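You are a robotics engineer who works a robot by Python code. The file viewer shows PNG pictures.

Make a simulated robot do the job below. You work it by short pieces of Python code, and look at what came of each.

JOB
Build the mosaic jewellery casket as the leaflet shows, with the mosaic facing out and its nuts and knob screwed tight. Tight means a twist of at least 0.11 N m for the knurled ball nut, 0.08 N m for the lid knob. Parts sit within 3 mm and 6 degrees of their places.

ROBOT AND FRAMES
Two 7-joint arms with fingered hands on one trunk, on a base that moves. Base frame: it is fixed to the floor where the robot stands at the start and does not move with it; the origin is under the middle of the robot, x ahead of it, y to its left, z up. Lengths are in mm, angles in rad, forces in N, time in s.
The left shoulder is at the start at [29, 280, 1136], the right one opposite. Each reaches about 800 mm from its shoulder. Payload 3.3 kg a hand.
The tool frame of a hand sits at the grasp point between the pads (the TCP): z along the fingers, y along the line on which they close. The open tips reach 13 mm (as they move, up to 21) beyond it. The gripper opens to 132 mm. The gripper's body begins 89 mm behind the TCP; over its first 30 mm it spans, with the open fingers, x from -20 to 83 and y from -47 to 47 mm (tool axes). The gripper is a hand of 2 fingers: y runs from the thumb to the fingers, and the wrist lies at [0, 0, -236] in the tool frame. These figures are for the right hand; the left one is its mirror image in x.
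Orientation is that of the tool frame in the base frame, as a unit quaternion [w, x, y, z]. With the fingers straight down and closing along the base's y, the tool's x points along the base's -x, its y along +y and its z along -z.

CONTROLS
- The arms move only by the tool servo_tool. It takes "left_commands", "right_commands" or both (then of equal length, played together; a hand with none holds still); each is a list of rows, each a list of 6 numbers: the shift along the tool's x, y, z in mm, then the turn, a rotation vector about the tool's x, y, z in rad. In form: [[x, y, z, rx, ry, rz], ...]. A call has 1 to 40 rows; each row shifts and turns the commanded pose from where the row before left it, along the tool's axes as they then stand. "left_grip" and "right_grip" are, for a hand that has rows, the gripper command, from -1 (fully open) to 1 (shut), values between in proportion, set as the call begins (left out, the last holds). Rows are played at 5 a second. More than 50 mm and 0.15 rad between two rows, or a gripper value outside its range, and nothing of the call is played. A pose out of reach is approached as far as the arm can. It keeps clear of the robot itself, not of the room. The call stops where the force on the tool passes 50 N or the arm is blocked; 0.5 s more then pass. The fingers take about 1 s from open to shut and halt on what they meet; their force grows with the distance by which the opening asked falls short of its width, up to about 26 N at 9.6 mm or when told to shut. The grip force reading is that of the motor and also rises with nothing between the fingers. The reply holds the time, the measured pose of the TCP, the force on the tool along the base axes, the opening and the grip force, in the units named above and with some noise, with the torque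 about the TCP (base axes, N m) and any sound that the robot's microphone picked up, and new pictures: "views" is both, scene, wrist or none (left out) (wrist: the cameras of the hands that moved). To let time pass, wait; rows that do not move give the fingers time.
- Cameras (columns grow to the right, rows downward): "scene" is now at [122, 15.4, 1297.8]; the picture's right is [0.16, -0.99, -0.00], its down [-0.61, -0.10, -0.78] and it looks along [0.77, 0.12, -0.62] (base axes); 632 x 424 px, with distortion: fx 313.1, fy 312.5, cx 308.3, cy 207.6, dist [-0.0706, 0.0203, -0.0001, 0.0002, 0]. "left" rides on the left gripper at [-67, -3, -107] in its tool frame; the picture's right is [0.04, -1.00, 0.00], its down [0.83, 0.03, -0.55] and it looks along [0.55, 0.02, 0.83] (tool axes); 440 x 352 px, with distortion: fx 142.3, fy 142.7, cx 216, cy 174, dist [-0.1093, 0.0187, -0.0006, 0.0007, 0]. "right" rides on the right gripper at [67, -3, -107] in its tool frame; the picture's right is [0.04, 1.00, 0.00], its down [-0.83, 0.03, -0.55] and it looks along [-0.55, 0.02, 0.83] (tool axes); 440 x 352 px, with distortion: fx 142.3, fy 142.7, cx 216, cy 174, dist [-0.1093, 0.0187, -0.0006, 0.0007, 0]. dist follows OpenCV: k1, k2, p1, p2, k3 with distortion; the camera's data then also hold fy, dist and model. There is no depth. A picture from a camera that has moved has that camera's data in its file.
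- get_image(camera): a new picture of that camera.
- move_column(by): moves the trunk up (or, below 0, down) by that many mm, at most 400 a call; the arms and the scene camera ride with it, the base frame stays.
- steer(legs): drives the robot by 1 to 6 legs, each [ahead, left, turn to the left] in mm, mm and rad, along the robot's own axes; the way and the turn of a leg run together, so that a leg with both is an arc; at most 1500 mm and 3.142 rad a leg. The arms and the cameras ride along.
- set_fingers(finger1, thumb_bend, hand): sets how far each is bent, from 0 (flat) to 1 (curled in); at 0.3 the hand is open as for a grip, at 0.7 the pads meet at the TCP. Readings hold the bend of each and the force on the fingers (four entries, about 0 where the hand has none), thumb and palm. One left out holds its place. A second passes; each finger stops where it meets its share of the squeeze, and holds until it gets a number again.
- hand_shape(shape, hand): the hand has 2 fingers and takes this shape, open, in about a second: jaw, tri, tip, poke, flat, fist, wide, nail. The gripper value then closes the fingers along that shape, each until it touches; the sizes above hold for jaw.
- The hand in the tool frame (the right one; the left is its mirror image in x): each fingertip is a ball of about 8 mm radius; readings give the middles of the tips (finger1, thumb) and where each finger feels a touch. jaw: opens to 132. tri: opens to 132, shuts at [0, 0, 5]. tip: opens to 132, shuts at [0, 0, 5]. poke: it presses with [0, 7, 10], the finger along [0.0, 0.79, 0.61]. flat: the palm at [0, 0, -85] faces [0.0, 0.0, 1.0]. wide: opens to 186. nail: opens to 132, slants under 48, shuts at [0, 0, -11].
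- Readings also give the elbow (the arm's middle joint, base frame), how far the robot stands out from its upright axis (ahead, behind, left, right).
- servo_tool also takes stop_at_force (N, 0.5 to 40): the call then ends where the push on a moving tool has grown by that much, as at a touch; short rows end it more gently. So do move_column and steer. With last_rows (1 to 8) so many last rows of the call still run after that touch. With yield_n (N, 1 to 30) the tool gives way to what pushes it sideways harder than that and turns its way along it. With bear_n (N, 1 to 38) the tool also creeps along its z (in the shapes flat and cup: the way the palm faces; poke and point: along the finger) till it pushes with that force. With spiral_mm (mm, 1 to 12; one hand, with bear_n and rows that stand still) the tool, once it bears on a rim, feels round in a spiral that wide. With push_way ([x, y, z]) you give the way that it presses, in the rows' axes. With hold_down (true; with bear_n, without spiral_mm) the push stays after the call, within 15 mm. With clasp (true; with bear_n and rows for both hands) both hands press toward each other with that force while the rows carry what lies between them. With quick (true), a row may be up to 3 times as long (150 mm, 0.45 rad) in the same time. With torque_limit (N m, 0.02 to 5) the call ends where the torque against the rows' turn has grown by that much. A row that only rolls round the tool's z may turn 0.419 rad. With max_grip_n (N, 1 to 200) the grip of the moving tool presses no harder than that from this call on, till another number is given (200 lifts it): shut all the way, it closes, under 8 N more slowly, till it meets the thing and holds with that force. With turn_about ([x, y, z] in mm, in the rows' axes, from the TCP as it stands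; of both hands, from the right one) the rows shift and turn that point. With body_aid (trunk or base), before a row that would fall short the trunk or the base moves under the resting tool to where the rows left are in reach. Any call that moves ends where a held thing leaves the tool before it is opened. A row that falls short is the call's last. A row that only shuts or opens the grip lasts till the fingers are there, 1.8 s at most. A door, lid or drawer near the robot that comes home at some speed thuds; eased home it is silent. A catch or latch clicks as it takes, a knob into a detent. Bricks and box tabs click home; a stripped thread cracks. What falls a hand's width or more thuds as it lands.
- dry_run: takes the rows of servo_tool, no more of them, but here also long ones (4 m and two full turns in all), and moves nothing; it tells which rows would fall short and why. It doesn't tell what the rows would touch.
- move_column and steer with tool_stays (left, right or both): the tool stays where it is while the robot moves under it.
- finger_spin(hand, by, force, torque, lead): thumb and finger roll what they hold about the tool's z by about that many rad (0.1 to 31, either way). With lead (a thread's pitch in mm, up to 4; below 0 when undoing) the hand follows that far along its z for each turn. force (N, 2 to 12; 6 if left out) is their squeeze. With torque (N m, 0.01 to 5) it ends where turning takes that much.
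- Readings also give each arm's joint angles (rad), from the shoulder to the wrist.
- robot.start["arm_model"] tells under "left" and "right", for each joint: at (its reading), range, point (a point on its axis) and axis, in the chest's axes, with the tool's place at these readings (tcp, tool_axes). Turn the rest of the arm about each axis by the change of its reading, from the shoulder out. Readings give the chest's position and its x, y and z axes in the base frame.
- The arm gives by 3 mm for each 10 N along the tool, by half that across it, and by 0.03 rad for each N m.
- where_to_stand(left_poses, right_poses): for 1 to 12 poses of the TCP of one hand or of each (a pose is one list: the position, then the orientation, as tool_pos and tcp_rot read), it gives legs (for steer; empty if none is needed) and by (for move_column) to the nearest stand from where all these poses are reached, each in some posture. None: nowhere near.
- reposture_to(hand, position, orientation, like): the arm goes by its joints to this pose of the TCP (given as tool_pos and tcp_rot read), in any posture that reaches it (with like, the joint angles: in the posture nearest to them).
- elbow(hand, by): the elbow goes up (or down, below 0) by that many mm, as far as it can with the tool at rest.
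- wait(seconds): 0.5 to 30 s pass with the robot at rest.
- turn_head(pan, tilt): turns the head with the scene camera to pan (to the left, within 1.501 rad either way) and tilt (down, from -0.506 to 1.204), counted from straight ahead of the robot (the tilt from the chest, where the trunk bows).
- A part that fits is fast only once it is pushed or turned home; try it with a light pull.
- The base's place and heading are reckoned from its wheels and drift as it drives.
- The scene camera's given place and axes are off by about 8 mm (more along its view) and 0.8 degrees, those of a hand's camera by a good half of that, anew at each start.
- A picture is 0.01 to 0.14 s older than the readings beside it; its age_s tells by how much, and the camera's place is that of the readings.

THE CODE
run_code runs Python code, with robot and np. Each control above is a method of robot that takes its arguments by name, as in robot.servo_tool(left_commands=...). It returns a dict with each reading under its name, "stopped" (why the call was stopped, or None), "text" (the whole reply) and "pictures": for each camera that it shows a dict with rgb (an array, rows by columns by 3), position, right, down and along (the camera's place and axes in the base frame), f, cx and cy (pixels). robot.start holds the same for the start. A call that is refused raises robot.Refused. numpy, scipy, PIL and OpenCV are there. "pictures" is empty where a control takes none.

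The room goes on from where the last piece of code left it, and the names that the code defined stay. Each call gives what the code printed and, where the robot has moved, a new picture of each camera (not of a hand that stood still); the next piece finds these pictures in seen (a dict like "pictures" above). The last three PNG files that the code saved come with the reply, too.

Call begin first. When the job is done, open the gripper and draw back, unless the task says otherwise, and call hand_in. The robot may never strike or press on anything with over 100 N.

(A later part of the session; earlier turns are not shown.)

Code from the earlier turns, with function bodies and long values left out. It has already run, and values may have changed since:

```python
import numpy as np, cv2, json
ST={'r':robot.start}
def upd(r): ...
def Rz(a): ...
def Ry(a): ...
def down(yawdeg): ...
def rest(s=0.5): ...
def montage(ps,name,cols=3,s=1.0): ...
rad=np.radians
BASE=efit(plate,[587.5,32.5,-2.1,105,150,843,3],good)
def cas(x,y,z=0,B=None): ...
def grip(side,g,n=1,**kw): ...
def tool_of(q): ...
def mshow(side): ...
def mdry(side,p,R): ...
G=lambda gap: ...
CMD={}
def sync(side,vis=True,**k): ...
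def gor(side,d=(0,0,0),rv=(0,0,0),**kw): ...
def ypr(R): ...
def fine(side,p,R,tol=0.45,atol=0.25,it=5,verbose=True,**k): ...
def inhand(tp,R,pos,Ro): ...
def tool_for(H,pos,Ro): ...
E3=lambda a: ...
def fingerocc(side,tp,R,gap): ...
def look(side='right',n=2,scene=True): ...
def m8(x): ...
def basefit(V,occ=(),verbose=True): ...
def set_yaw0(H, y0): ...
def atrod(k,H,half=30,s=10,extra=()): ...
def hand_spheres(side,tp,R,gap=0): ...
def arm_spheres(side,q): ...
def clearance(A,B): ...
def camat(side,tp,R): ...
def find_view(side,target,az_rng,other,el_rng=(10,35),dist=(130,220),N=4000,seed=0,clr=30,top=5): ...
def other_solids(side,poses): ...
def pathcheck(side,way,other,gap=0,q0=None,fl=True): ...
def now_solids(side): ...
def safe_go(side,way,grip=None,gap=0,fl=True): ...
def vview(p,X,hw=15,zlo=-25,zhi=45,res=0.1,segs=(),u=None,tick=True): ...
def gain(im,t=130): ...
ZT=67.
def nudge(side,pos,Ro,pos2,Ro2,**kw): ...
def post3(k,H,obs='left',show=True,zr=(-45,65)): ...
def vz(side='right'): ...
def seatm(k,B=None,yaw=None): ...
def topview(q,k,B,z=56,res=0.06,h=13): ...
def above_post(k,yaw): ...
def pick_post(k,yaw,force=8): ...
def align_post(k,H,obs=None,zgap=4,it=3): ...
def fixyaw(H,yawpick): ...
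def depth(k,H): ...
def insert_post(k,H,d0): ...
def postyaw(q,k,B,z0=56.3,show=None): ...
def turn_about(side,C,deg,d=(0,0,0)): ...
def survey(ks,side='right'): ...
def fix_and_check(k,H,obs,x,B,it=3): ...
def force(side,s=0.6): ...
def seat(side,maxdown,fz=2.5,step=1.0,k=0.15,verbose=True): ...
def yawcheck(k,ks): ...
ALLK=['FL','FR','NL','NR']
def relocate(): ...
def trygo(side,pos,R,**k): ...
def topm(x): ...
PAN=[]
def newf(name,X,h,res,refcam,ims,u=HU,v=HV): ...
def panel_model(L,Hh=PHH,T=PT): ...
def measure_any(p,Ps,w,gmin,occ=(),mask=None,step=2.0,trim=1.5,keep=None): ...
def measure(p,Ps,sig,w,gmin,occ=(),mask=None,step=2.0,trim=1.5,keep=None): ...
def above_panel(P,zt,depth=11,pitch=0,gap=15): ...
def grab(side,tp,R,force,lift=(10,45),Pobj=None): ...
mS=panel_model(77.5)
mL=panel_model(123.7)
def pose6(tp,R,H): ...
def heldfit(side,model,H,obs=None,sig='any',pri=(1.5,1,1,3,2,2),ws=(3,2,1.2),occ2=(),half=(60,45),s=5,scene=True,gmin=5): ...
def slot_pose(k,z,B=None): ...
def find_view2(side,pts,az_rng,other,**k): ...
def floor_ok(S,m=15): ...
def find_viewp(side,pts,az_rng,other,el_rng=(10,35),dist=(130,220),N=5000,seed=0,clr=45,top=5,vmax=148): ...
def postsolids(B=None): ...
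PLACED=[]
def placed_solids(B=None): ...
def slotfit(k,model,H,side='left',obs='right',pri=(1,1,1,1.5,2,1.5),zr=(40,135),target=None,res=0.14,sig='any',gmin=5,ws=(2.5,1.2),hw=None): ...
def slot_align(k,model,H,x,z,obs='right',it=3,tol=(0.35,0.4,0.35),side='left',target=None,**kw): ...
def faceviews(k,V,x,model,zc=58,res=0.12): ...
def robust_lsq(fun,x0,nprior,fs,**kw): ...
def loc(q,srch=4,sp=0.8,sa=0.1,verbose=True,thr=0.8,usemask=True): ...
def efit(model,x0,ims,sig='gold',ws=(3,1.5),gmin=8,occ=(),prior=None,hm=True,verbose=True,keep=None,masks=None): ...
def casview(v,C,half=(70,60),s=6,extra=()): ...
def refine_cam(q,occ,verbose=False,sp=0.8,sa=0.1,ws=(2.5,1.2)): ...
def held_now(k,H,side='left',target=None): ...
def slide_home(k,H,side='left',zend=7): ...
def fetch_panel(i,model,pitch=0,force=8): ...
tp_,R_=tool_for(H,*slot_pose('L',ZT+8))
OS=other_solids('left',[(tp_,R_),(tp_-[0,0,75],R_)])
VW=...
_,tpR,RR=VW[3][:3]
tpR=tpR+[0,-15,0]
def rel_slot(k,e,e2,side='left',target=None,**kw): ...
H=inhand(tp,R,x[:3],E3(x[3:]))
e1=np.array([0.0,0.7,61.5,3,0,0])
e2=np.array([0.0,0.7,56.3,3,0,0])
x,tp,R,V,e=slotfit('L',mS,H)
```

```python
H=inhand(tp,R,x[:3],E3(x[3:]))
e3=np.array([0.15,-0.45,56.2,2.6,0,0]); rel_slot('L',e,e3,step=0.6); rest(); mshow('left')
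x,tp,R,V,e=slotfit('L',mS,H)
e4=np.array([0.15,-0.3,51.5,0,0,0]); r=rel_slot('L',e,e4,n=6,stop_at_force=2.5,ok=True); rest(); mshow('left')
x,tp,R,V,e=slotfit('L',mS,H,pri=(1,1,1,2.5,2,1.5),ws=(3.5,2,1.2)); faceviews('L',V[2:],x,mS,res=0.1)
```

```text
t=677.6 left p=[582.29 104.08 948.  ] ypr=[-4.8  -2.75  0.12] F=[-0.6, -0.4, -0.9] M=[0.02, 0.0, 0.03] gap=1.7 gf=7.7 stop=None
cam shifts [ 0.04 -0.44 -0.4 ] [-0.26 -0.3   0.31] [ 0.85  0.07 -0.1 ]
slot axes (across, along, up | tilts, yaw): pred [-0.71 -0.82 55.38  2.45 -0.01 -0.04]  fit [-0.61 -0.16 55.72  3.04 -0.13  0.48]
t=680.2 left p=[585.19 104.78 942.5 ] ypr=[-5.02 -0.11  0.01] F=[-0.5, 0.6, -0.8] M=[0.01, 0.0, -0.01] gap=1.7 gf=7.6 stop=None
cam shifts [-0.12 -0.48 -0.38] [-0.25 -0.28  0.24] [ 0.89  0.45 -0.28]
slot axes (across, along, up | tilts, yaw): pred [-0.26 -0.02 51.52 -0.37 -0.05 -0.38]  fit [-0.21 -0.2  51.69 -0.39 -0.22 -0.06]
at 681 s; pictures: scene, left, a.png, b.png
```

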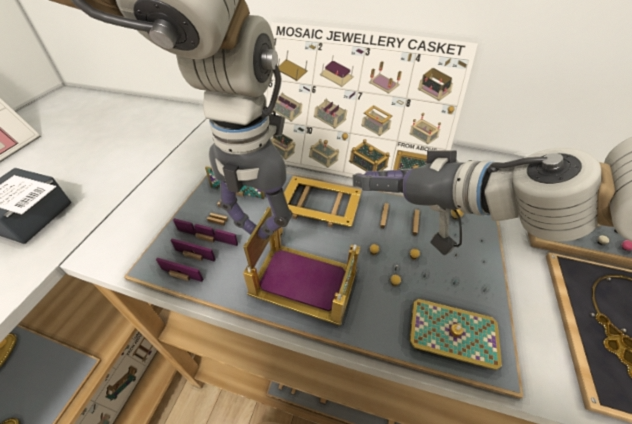

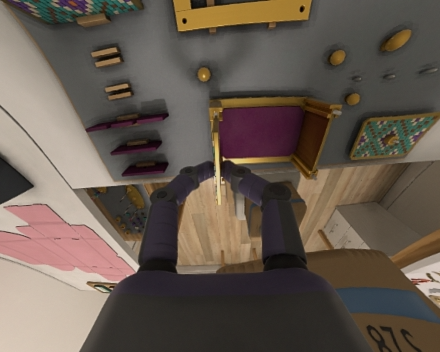

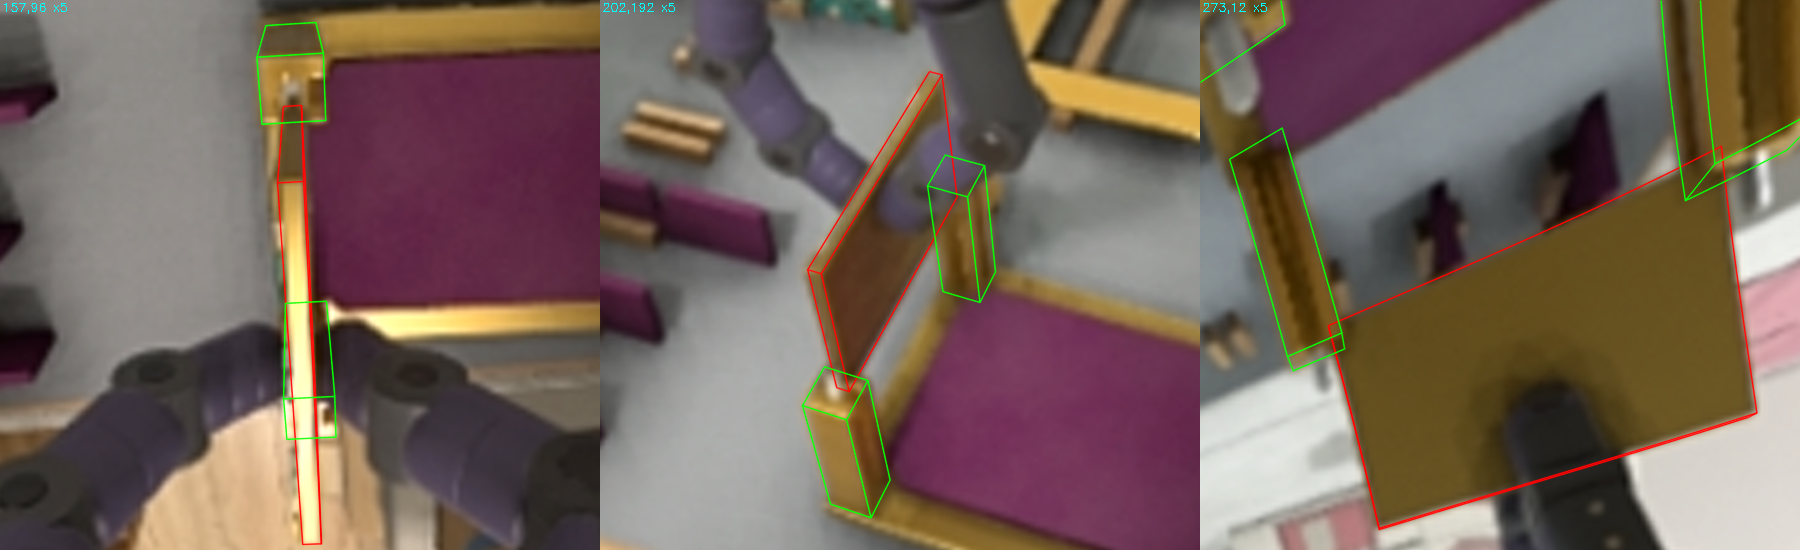

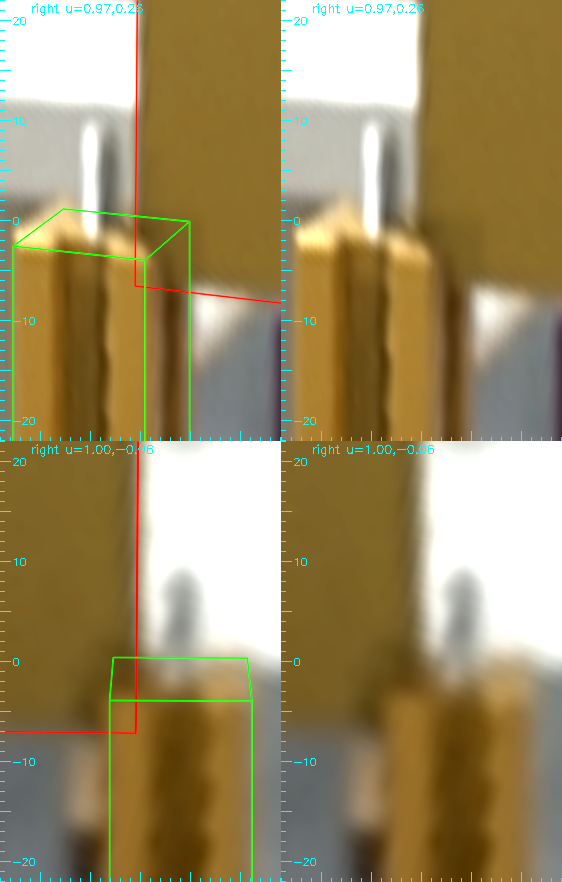

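```python
H=inhand(tp,R,x[:3],E3(x[3:]))
e=slide_home('L',H)
x,tp,R,V,e=slotfit('L',mS,H,pri=(1,1,1,2,2,1.5)); faceviews('L',V[2:],x,mS,res=0.1)
```

```text
now [ 0.32 -0.12 51.24 -0.33 -0.23 -0.05] [-1.0, 0.4, -1.2]
  now [ 1.05 -1.19 28.61 -0.35 -0.25  0.05] [-0.5, 0.1, -0.3]
  now [ 1.45 -0.03  7.33 -0.36 -0.24 -0.  ] [-0.7, -1.0, -0.6]
seat: went 9.0 F [-1.1 -0.1  2.3] gap 2.0
  now [ 0.7   0.6   0.09 -0.4  -0.12 -0.03] [-1.6, 0.7, 3.7]
cam shifts [-0.01 -0.52  0.02] [-0.45 -0.22  0.6 ] [ 0.41 -1.05  0.63]
slot axes (across, along, up | tilts, yaw): pred [ 0.27  0.51  0.09 -0.42 -0.13  0.01]  fit [-0.53  0.51 -0.81  0.23 -0.47 -0.41]
at 698 s; pictures: scene, left, a.png, b.png
```

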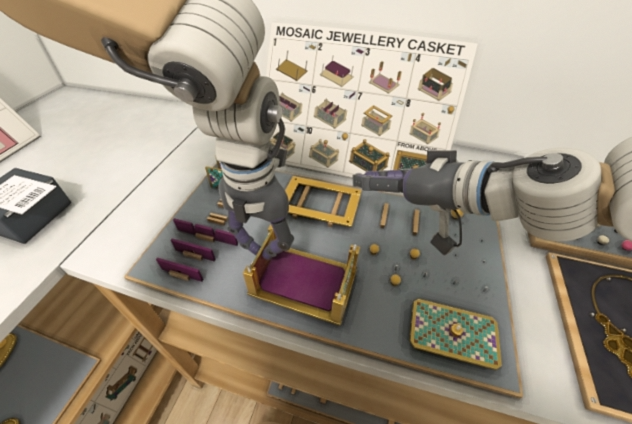

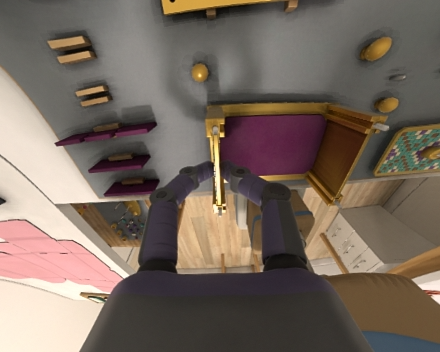

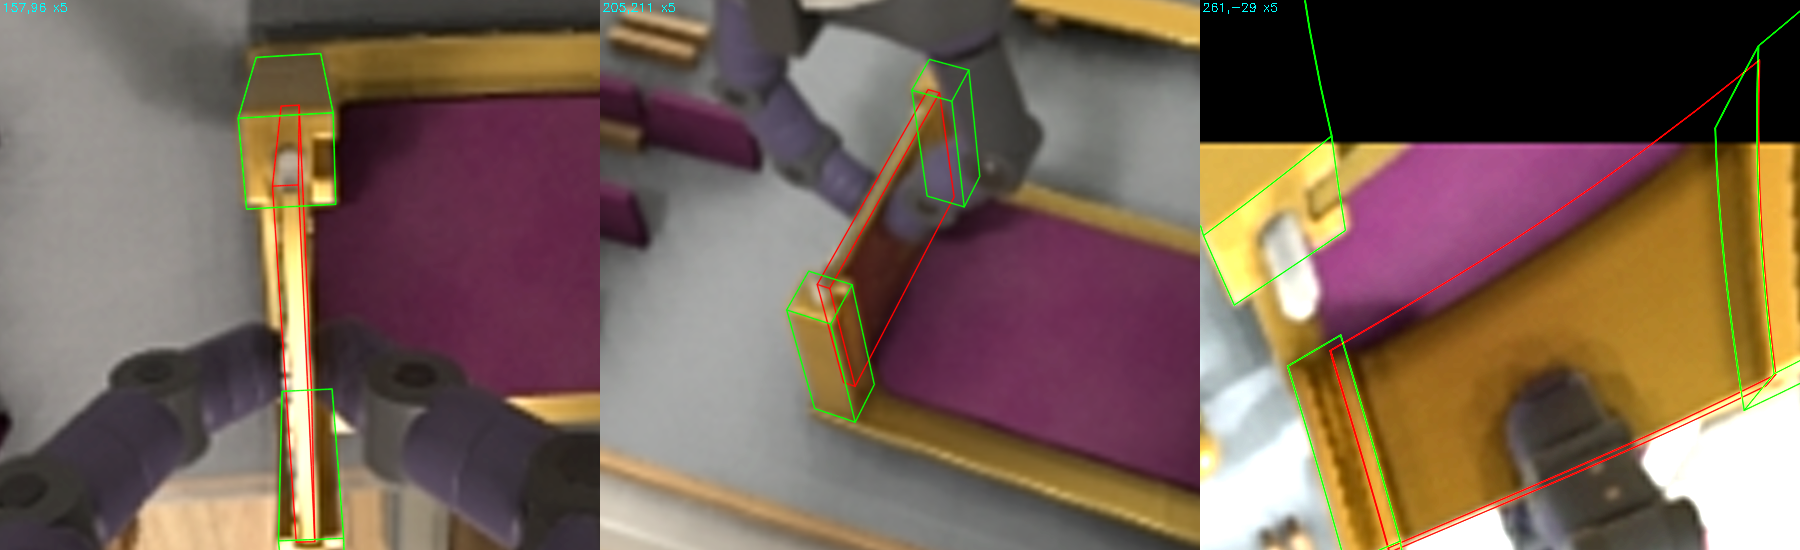

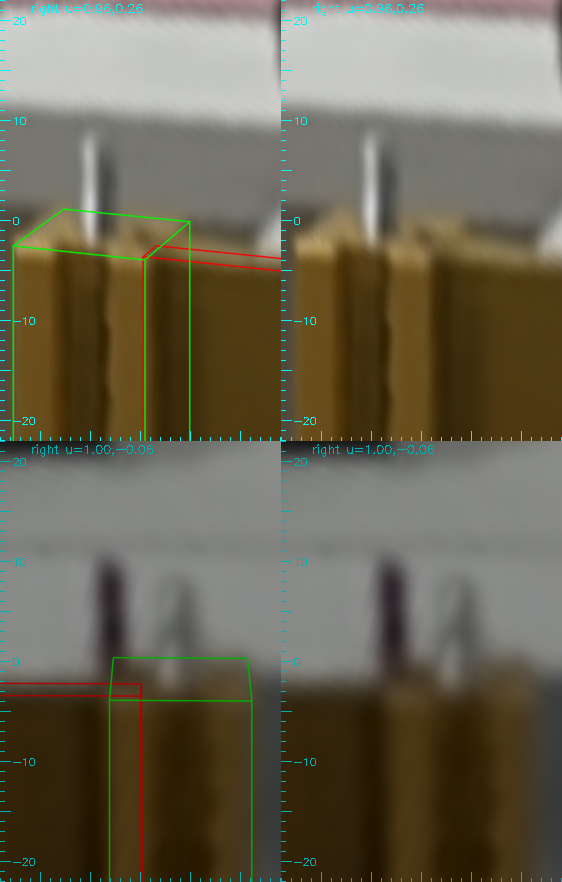

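```python
gor('left',[-0.3,0.3,0.8]); grip('left',G(18)); rest(); gor('left',[0,0,60],step=10); PLACED.append('L')
sync('right',usemask=False)
safe_go('right',[(CMD['right'][0]+[-20,-130,20],CMD['right'][1])])
sync('left'); ims=[]
for pos,yw in [([590,60,945],0),([581,45,940],86),([590,30,945],176)]:
    trygo('left',pos,down(yw),grip=-1); q,qs,tp,R,occ=look('left',n=3); b=basefit([q,qs],occ+postsolids()+placed_solids()); 
    q,e_=refine_cam(q,occ); print(e_[:3],{k:postyaw(q,k,BASE) for k in ALLK}); ims+=[gain(topview(q,k,BASE,56.3,0.08)) for k in ALLK]
montage(ims,'a.png',4)
```

```text
path clearance 101 floor ok True ik err 0.0
fit [580.91  37.08  -4.13] sd [0.08 0.21 0.13] n 192 med 0.11
[-0.01 -0.32 -0.03] {'FL': array([-1.43,  0.34, -0.3 ]), 'FR': array([ 3.3 ,  0.3 , -0.67]), 'NL': array([ 3.23, -0.33,  0.63]), 'NR': array([2.1 , 0.75, 0.85])}
fit [581.24  37.05  -4.19] sd [0.12 0.1  0.16] n 211 med 0.15
[ 0.69 -0.75 -0.01] {'FL': array([-1.13,  0.41, -0.1 ]), 'FR': array([0.74, 0.06, 0.13]), 'NL': array([1.7 , 0.31, 0.05]), 'NR': array([-2.37,  0.15,  0.56])}
fit [580.96  37.09  -4.27] sd [0.08 0.2  0.12] n 195 med 0.12
[ 0.35 -0.32  0.66] {'FL': array([-4.19,  0.57, -0.2 ]), 'FR': array([0.65, 0.09, 0.31]), 'NL': array([4.04, 0.11, 0.73]), 'NR': array([-1.71,  0.05,  0.22])}
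at 713 s; pictures: scene, right, left, a.png
```

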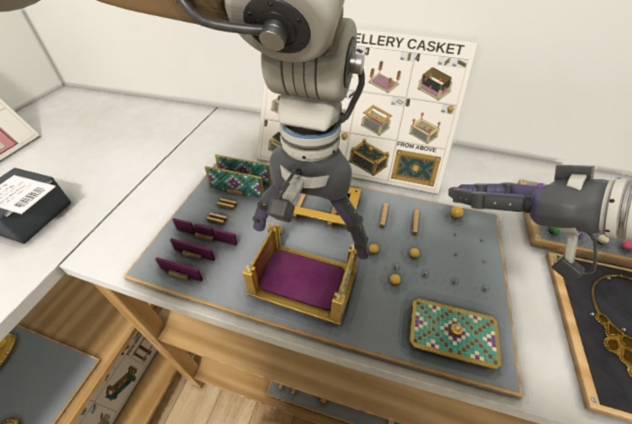

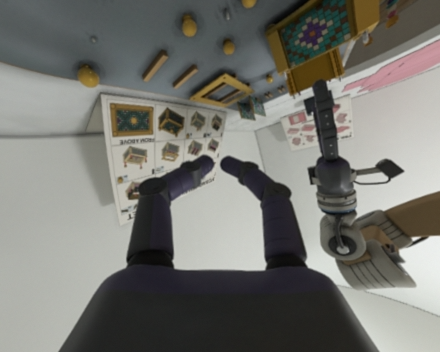

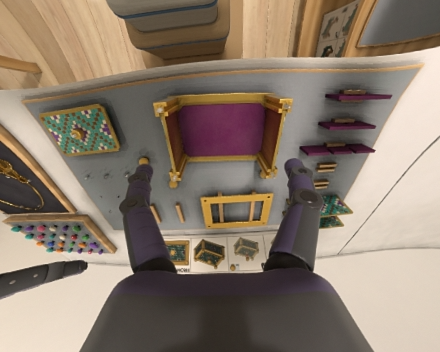

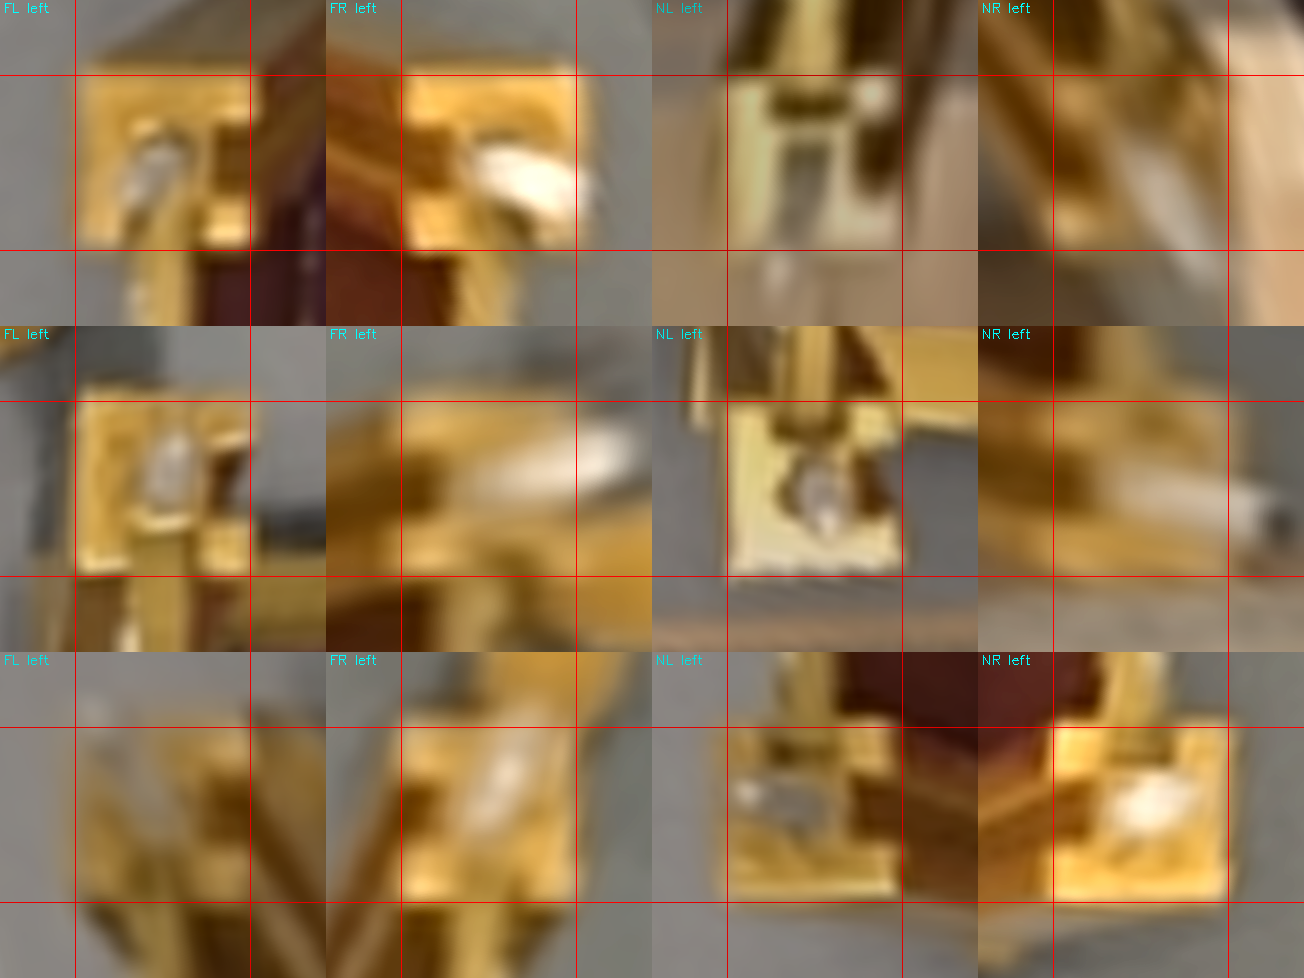

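```python
BASE[:3]=[581.05,37.15,-4.2]
trygo('left',[640,150,975],down(120),step=30)
upd(robot.turn_head(pan=0.5,tilt=0.7))
def above_panel(P,zt,depth=11,pitch=0,gap=15):
    R=Ry(rad(-pitch))@down(90+P[2]); C=np.array([P[0],P[1],zt-depth]); tp=C-R@[0,0,5]
    trygo('left',tp+[-25,0,60],R,grip=G(gap))
    trygo('left',tp+[0,0,depth+16],R,step=12)
    q=fine('left',tp+[0,0,depth+14],R,tol=0.5,atol=0.35)
    return tp,R,q
def fetch_panel(i,model,pitch=0,force=8,lift=(12,60)):
    P=PAN[i]; tpk,Rk,q=above_panel(P,886.2,pitch=pitch)
    xx=efit(lambda x:topm(np.r_[x,P[3:]]),P[:3],[q],'gl',hm=False,occ=fingerocc('left',*tool_of(q),15),ws=(2,1.2),prior=[1,1,1])
    print(mdry('left',tpk,Rk),mdry('left',tpk+[0,0,sum(lift)],Rk))
    t0,R0=grab('left',tpk+[-0.3,0,0],Rk,force,lift=lift)
    return inhand(t0,R0,[P[0],P[1],830.6],Rz(rad(P[2])))
H=fetch_panel(2,mL,lift=(12,6)); print(ST['r']['left_joint angles'])
trygo('left',CMD['left'][0]+[-45,0,25],CMD['left'][1],step=8); trygo('left',CMD['left'][0]+[-10,0,35],CMD['left'][1],step=8)
x,tp,R,V=heldfit('left',mL,H,pri=(1.5,1,0.7,2,4,2),half=(55,75),s=5); H=inhand(tp,R,x[:3],E3(x[3:]))
```

```text
fine left err [ 0.21 -0.09 -0.68] [-0.12  0.02  0.04] it 4
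fit [755.34 230.09  -2.13] sd [0.09 0.38 0.14] n 101 med 0.2
every row is in reach every row is in reach
fine left err [ 1.75  0.91 -0.12] [ 0.36  0.18 -0.01] it 2
t=731.9 left p=[755.44 231.05 880.5 ] ypr=[87.91 -0.24  0.41] F=[0.4, 0.2, 0.2] M=[0.0, 0.02, -0.04] gap=2.2 gf=8.6 stop=None
jaw 2.2 [[-0.3, 9.2, 4.7], [0.7, -8.8, 4.4]] [0.7, 0.7] 8.6 [6.6, 0.0, 0.0, 0.0, 6.5, 0.0]
t=734.4 left p=[755.24 231.25 898.5 ] ypr=[87.91 -0.24  0.41] F=[0.7, -0.1, -1.8] M=[-0.05, 0.03, 0.0] gap=2.1 gf=7.9 stop=None
jaw 2.1 [[-0.3, 9.2, 4.7], [0.7, -8.8, 4.4]] [0.7, 0.7] 7.9 [6.5, 0.0, 0.0, 0.1, 6.5, 0.0]
[1.981, 0.195, -2.459, 0.827, -1.187, 0.799, -0.944]
fit [ 0.75  0.68  1.32 -0.78  0.16 -0.02] sd [0.14 0.47 0.36 0.69 0.19 0.1 ] n 165 med 0.24
pred [698.4  228.83 908.93  -0.05   0.11  -1.94] 
 fit [699.18 229.49 910.25  -0.84   0.27  -1.97]
at 739 s; pictures: scene, left, a.png
```

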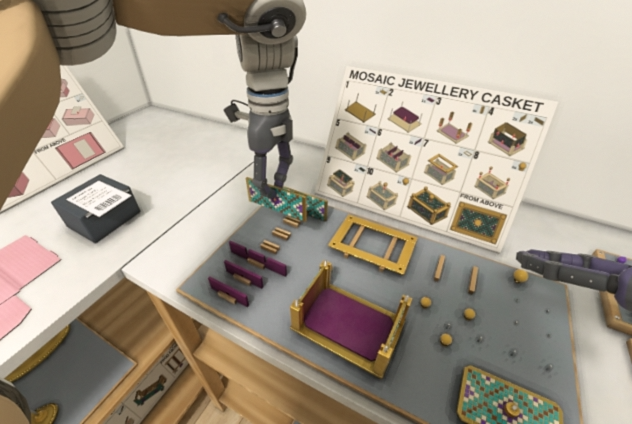

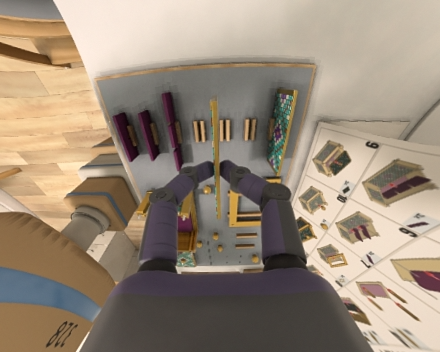

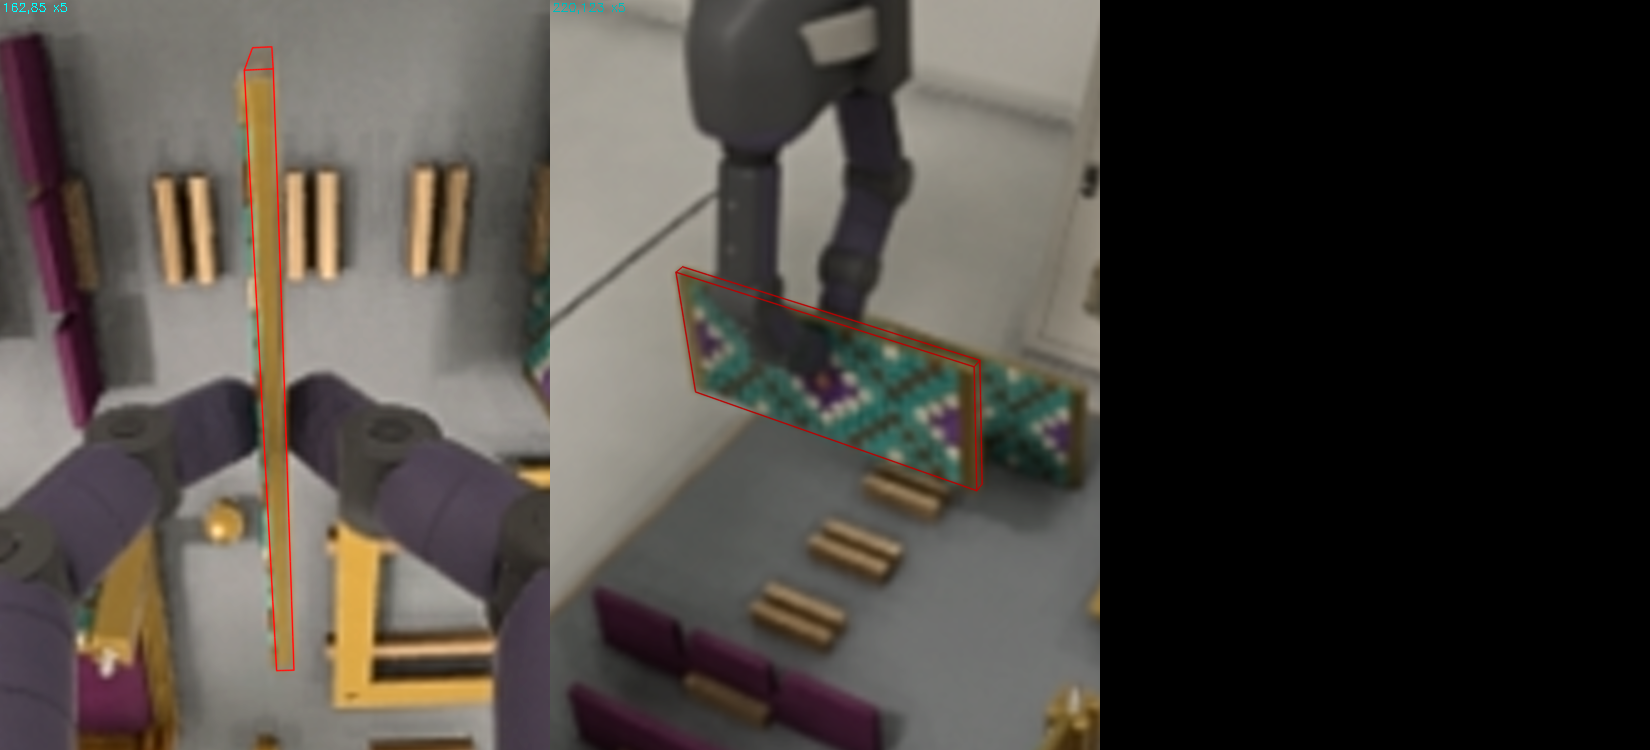

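```python
import inspect
tpF,RF=tool_for(H,*slot_pose('F',ZT+8)); print(tpF,ypr(RF) if True else '')
way=[(np.array([690,215,978.]),down(88)),(np.array([670,170,978.]),down(130)),(np.array([650,110,978.]),down(176)),(np.array([635,60,978.]),down(220)),(tpF+[0,0,8],RF)]
print(ST['r']['left_joint angles'])
print(pathcheck('left',way,now_solids('right'),fl=False))
```

```text
[623.44  34.42 966.93] [-94.19  -1.13   0.03]
[2.203, 0.398, -2.257, 1.258, -1.34, 0.637, -0.826]
path clearance 110 floor ok True ik err 0.3
True
at 739 s; pictures: none, as the robot has not moved
```

```python
for p,R in way:
    trygo('left',p,R,step=15,astep=0.1); print(ST['r']['left_joint angles'],ST['r']['left_finger_gap'])
upd(robot.turn_head(pan=0.25,tilt=0.85))
sync('right',usemask=False)
x,tp,R,V,e=slotfit('F',mL,H)
```

```text
[2.269, 0.375, -2.274, 1.319, -1.325, 0.682, -0.757] 2.1
[2.276, 0.344, -2.171, 1.45, -1.318, 0.648, 0.166] 2.1
[2.285, 0.241, -2.107, 1.517, -1.267, 0.661, 1.166] 2.2
[2.3, 0.126, -2.084, 1.52, -1.203, 0.693, 2.084] 2.2
[2.227, 0.119, -1.939, 1.527, -1.295, 0.616, 2.922] 2.2
cam shifts [-0.18 -0.21  0.06] [-0.49  0.01  0.51] [-1.79 -2.16  1.28]
slot axes (across, along, up | tilts, yaw): pred [-0.01 -0.19 83.06 -0.16  0.18 -0.11]  fit [-0.43 -0.56 81.96  0.7   0.79 -0.18]
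at 751 s; pictures: scene, left, a.png
```

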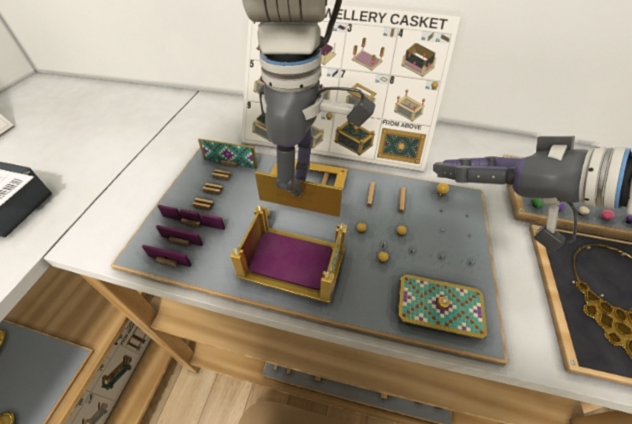

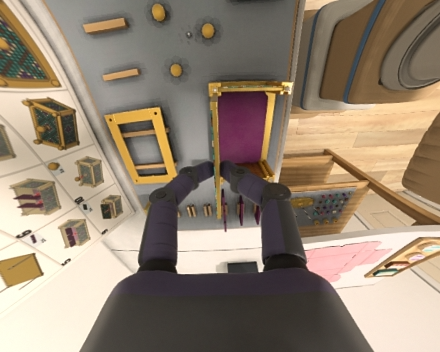

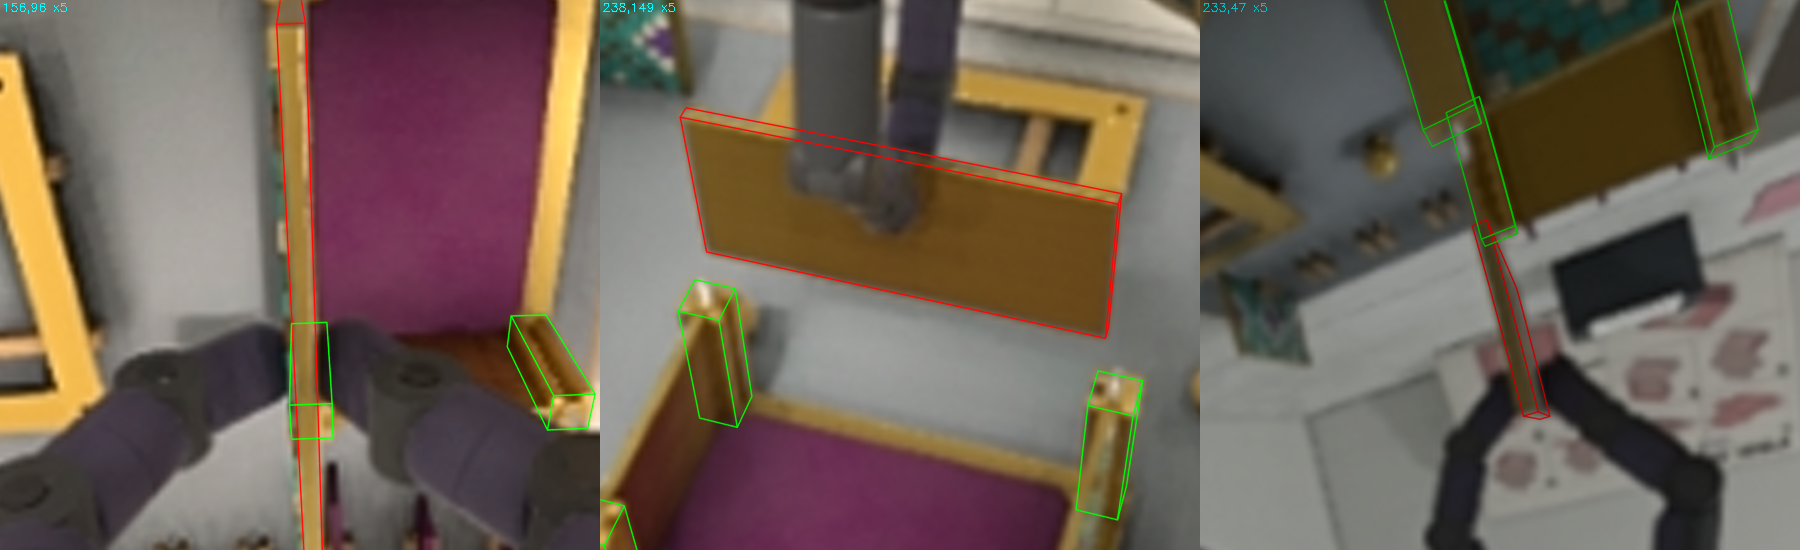

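```python
p_,Rs=slot_pose('F',0); TG=(p_+Rs@[-0.2,0,0],Rs)
x,tp,R,V,e=slot_align('F',mL,H,x,72,it=1,target=TG)
x,tp,R,V,e=slot_align('F',mL,H,x,62,it=3,target=TG)
faceviews('F',V,x,mL)
```

```text
cam shifts [ 0.32 -0.15  0.83] [-0.5   0.09  0.45] [-1.8  -2.01  1.29]
slot axes (across, along, up | tilts, yaw): pred [ 1.39  0.68 71.47 -1.   -0.89  0.31]  fit [ 0.82  0.41 71.81 -0.17 -0.03  0.26]
cam shifts [ 0.03 -0.05  0.01] [-0.52  0.05  0.54] [-1.98 -2.15  1.36]
slot axes (across, along, up | tilts, yaw): pred [-0.74  0.   63.76 -1.06 -0.87  0.28]  fit [-0.9  -0.25 62.95 -0.17 -0.47  0.25]
cam shifts [ 0.47 -0.29  0.11] [-0.51  0.04  0.52] [-1.96 -2.11  1.39]
slot axes (across, along, up | tilts, yaw): pred [ 0.44  0.54 63.1  -0.65 -0.76 -0.18]  fit [ 0.01  0.05 63.4   0.23 -0.08 -0.25]
at 755 s; pictures: scene, left, a.png, b.png
```

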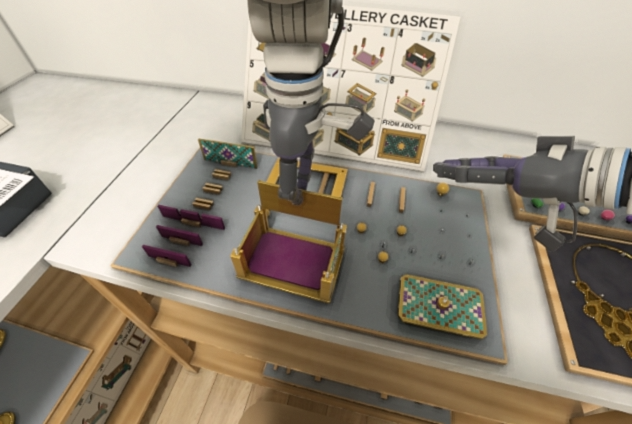

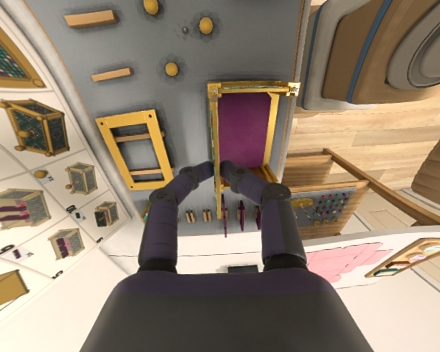

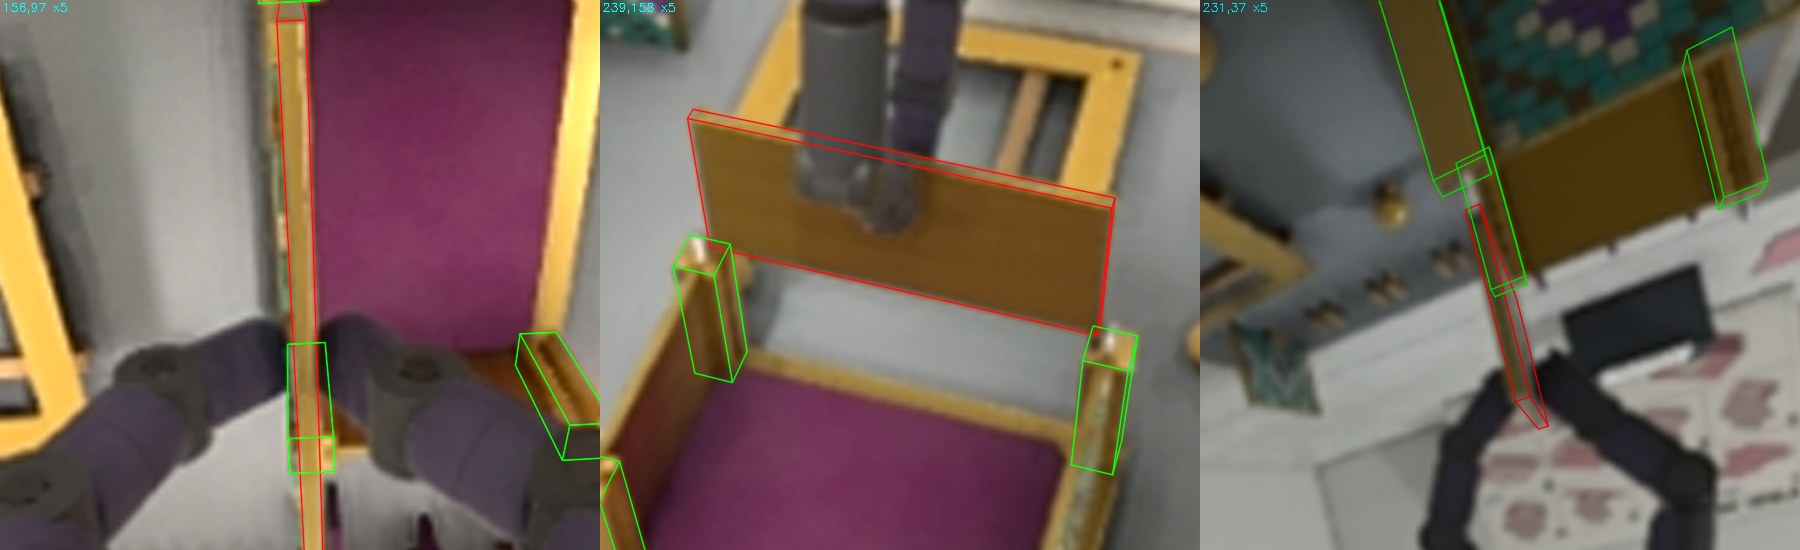

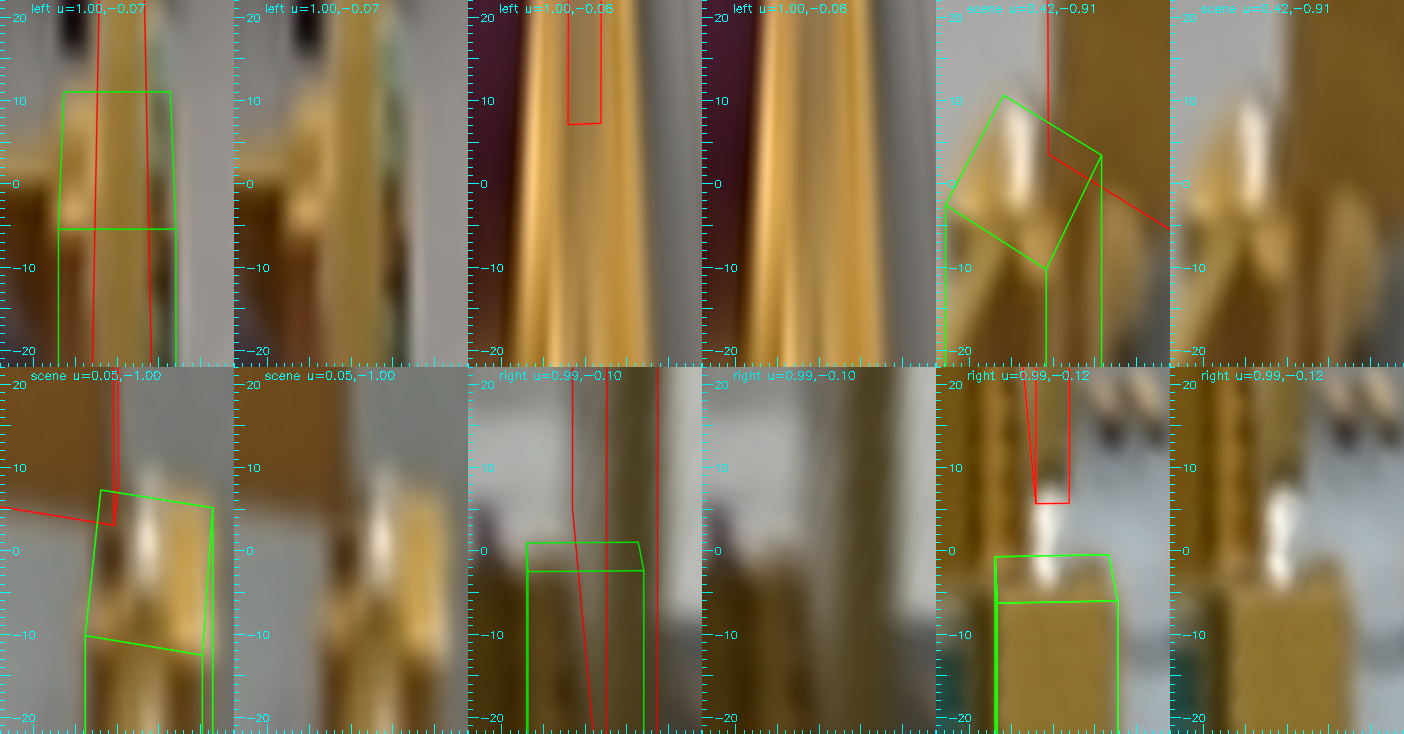

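```python
H=inhand(tp,R,x[:3],E3(x[3:]))
rel_slot('F',e,[0,0,61,-2,0,0],target=TG,step=2,astep=0.02)
e1=np.array([0,0,61,-2,0,0.])
r=rel_slot('F',e1,[0,0,56.5,-2,0,0],target=TG,step=0.8,stop_at_force=2.5,ok=True); print(r['stopped'],force('left'))
x,tp,R,V,e=slotfit('F',mL,H,target=TG)
faceviews('F',V,x,mL)
```

```text
None [0.3 0.9 0.2]
cam shifts [ 0.2  -0.2   0.51] [-0.51  0.05  0.47] [-2.18 -1.9   1.19]
slot axes (across, along, up | tilts, yaw): pred [ 0.08  0.59 56.87 -1.84  0.19  0.27]  fit [ 0.25  1.16 56.92 -1.47  0.06  0.07]
at 758 s; pictures: scene, left, a.png, b.png
```

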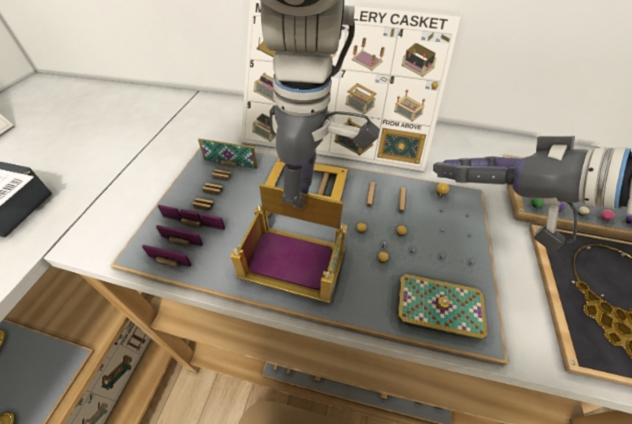

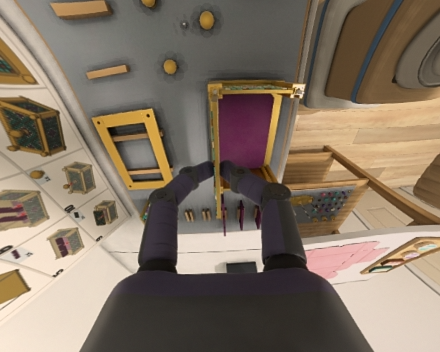

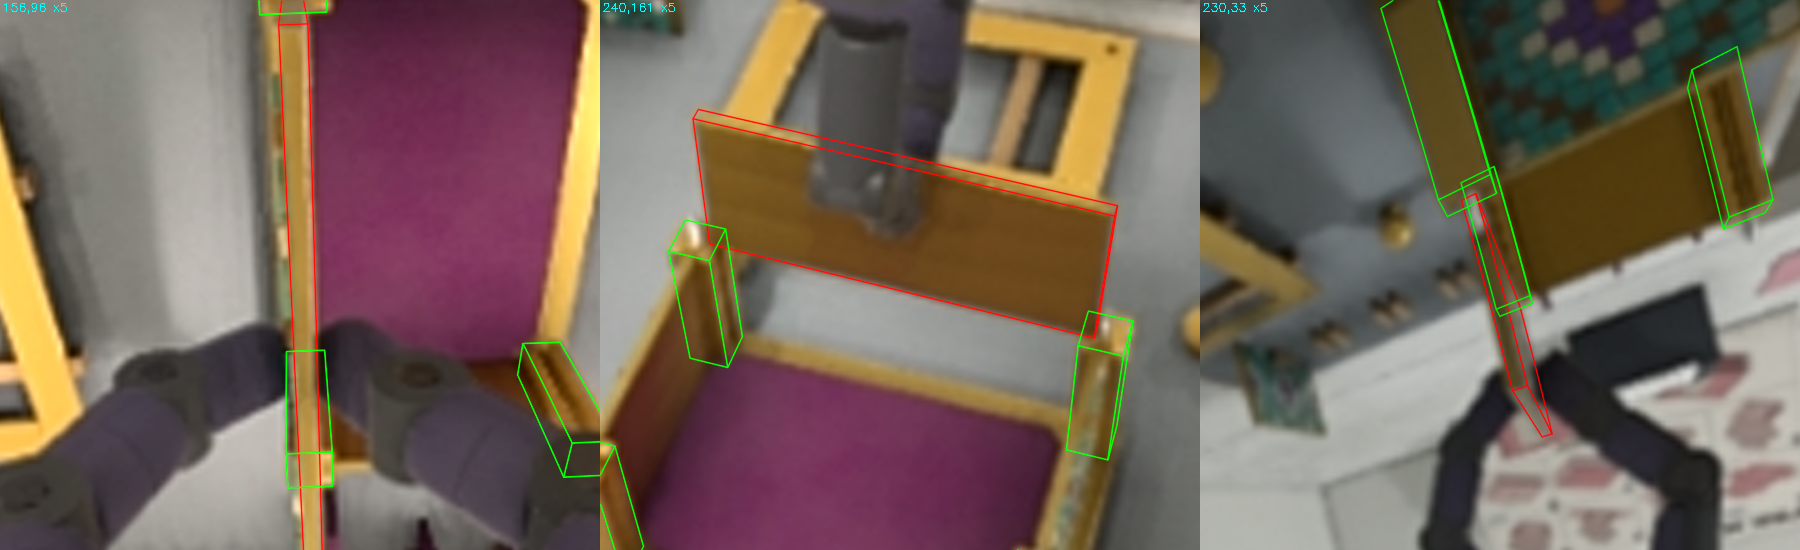

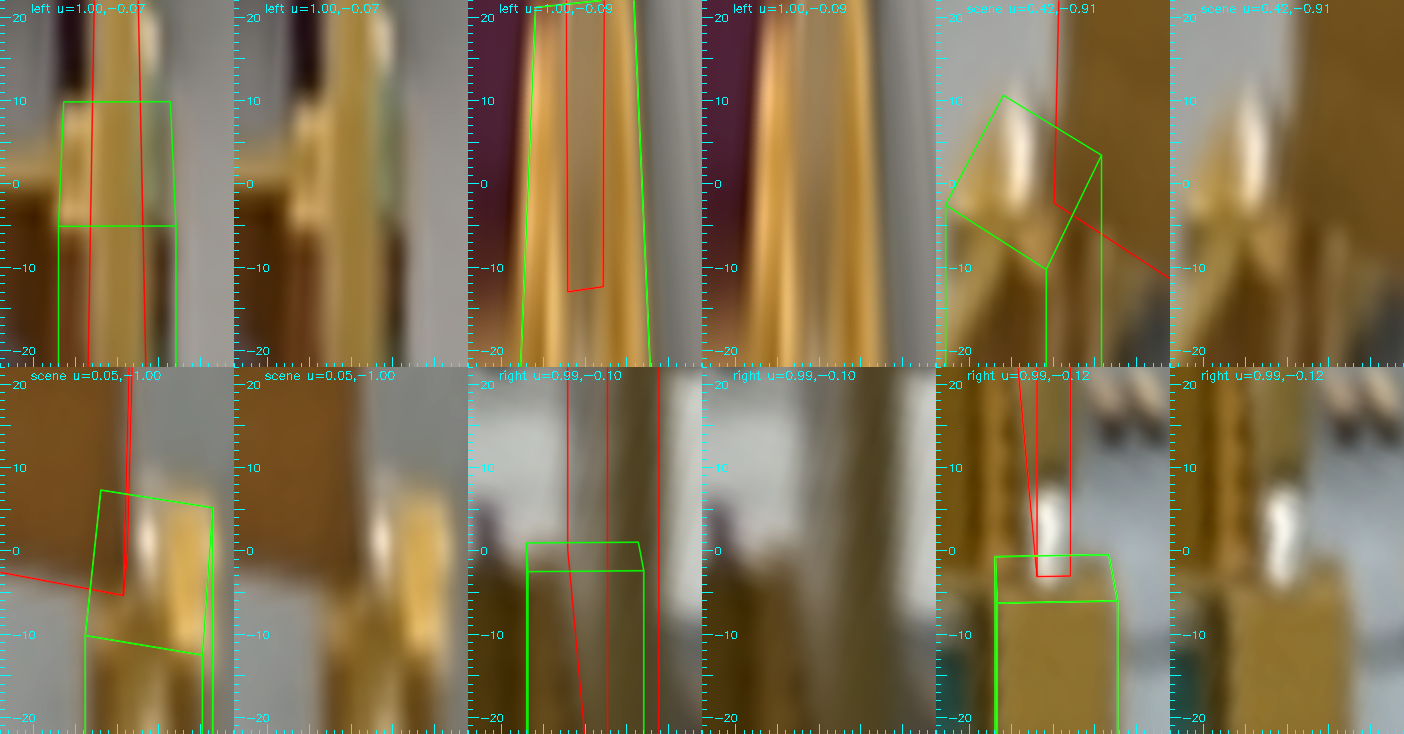

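```python
r=rel_slot('F',e,[0,0.5,51.5,0,0,0],target=TG,step=0.8,stop_at_force=2.5,ok=True); print(r['stopped'],force('left'))
x,tp,R,V,e=slotfit('F',mL,H,target=TG)
```

```text
msg: stopped in row 8 (left hand): the force on the tool changed by as much as was asked; the commanded pose now lies on the row's line, as far along as the tool got
t=760.5 left p=[624.42  34.7  944.5 ] ypr=[-94.28   0.55  -0.59] F=[-0.4, 2.7, 0.3] M=[0.03, 0.03, 0.01] gap=2.2 gf=7.7 stop=stopped in row 8 (left hand): the force on the tool changed by as much as was asked; the commanded pose now lies on the row's line, as far along as the tool got
stopped in row 8 (left hand): the force on the tool changed by as much as was asked; the commanded pose now lies on the row's line, as far along as the tool got [0.2 3.2 0.2]
cam shifts [ 0.19 -0.4   0.69] [-0.49  0.04  0.36] [-2.21 -1.82  1.16]
slot axes (across, along, up | tilts, yaw): pred [-0.09 -1.31 52.26 -0.87  0.03  0.02]  fit [-0.16  0.39 52.03  2.14  0.15 -0.07]
at 762 s; pictures: scene, left, a.png
```

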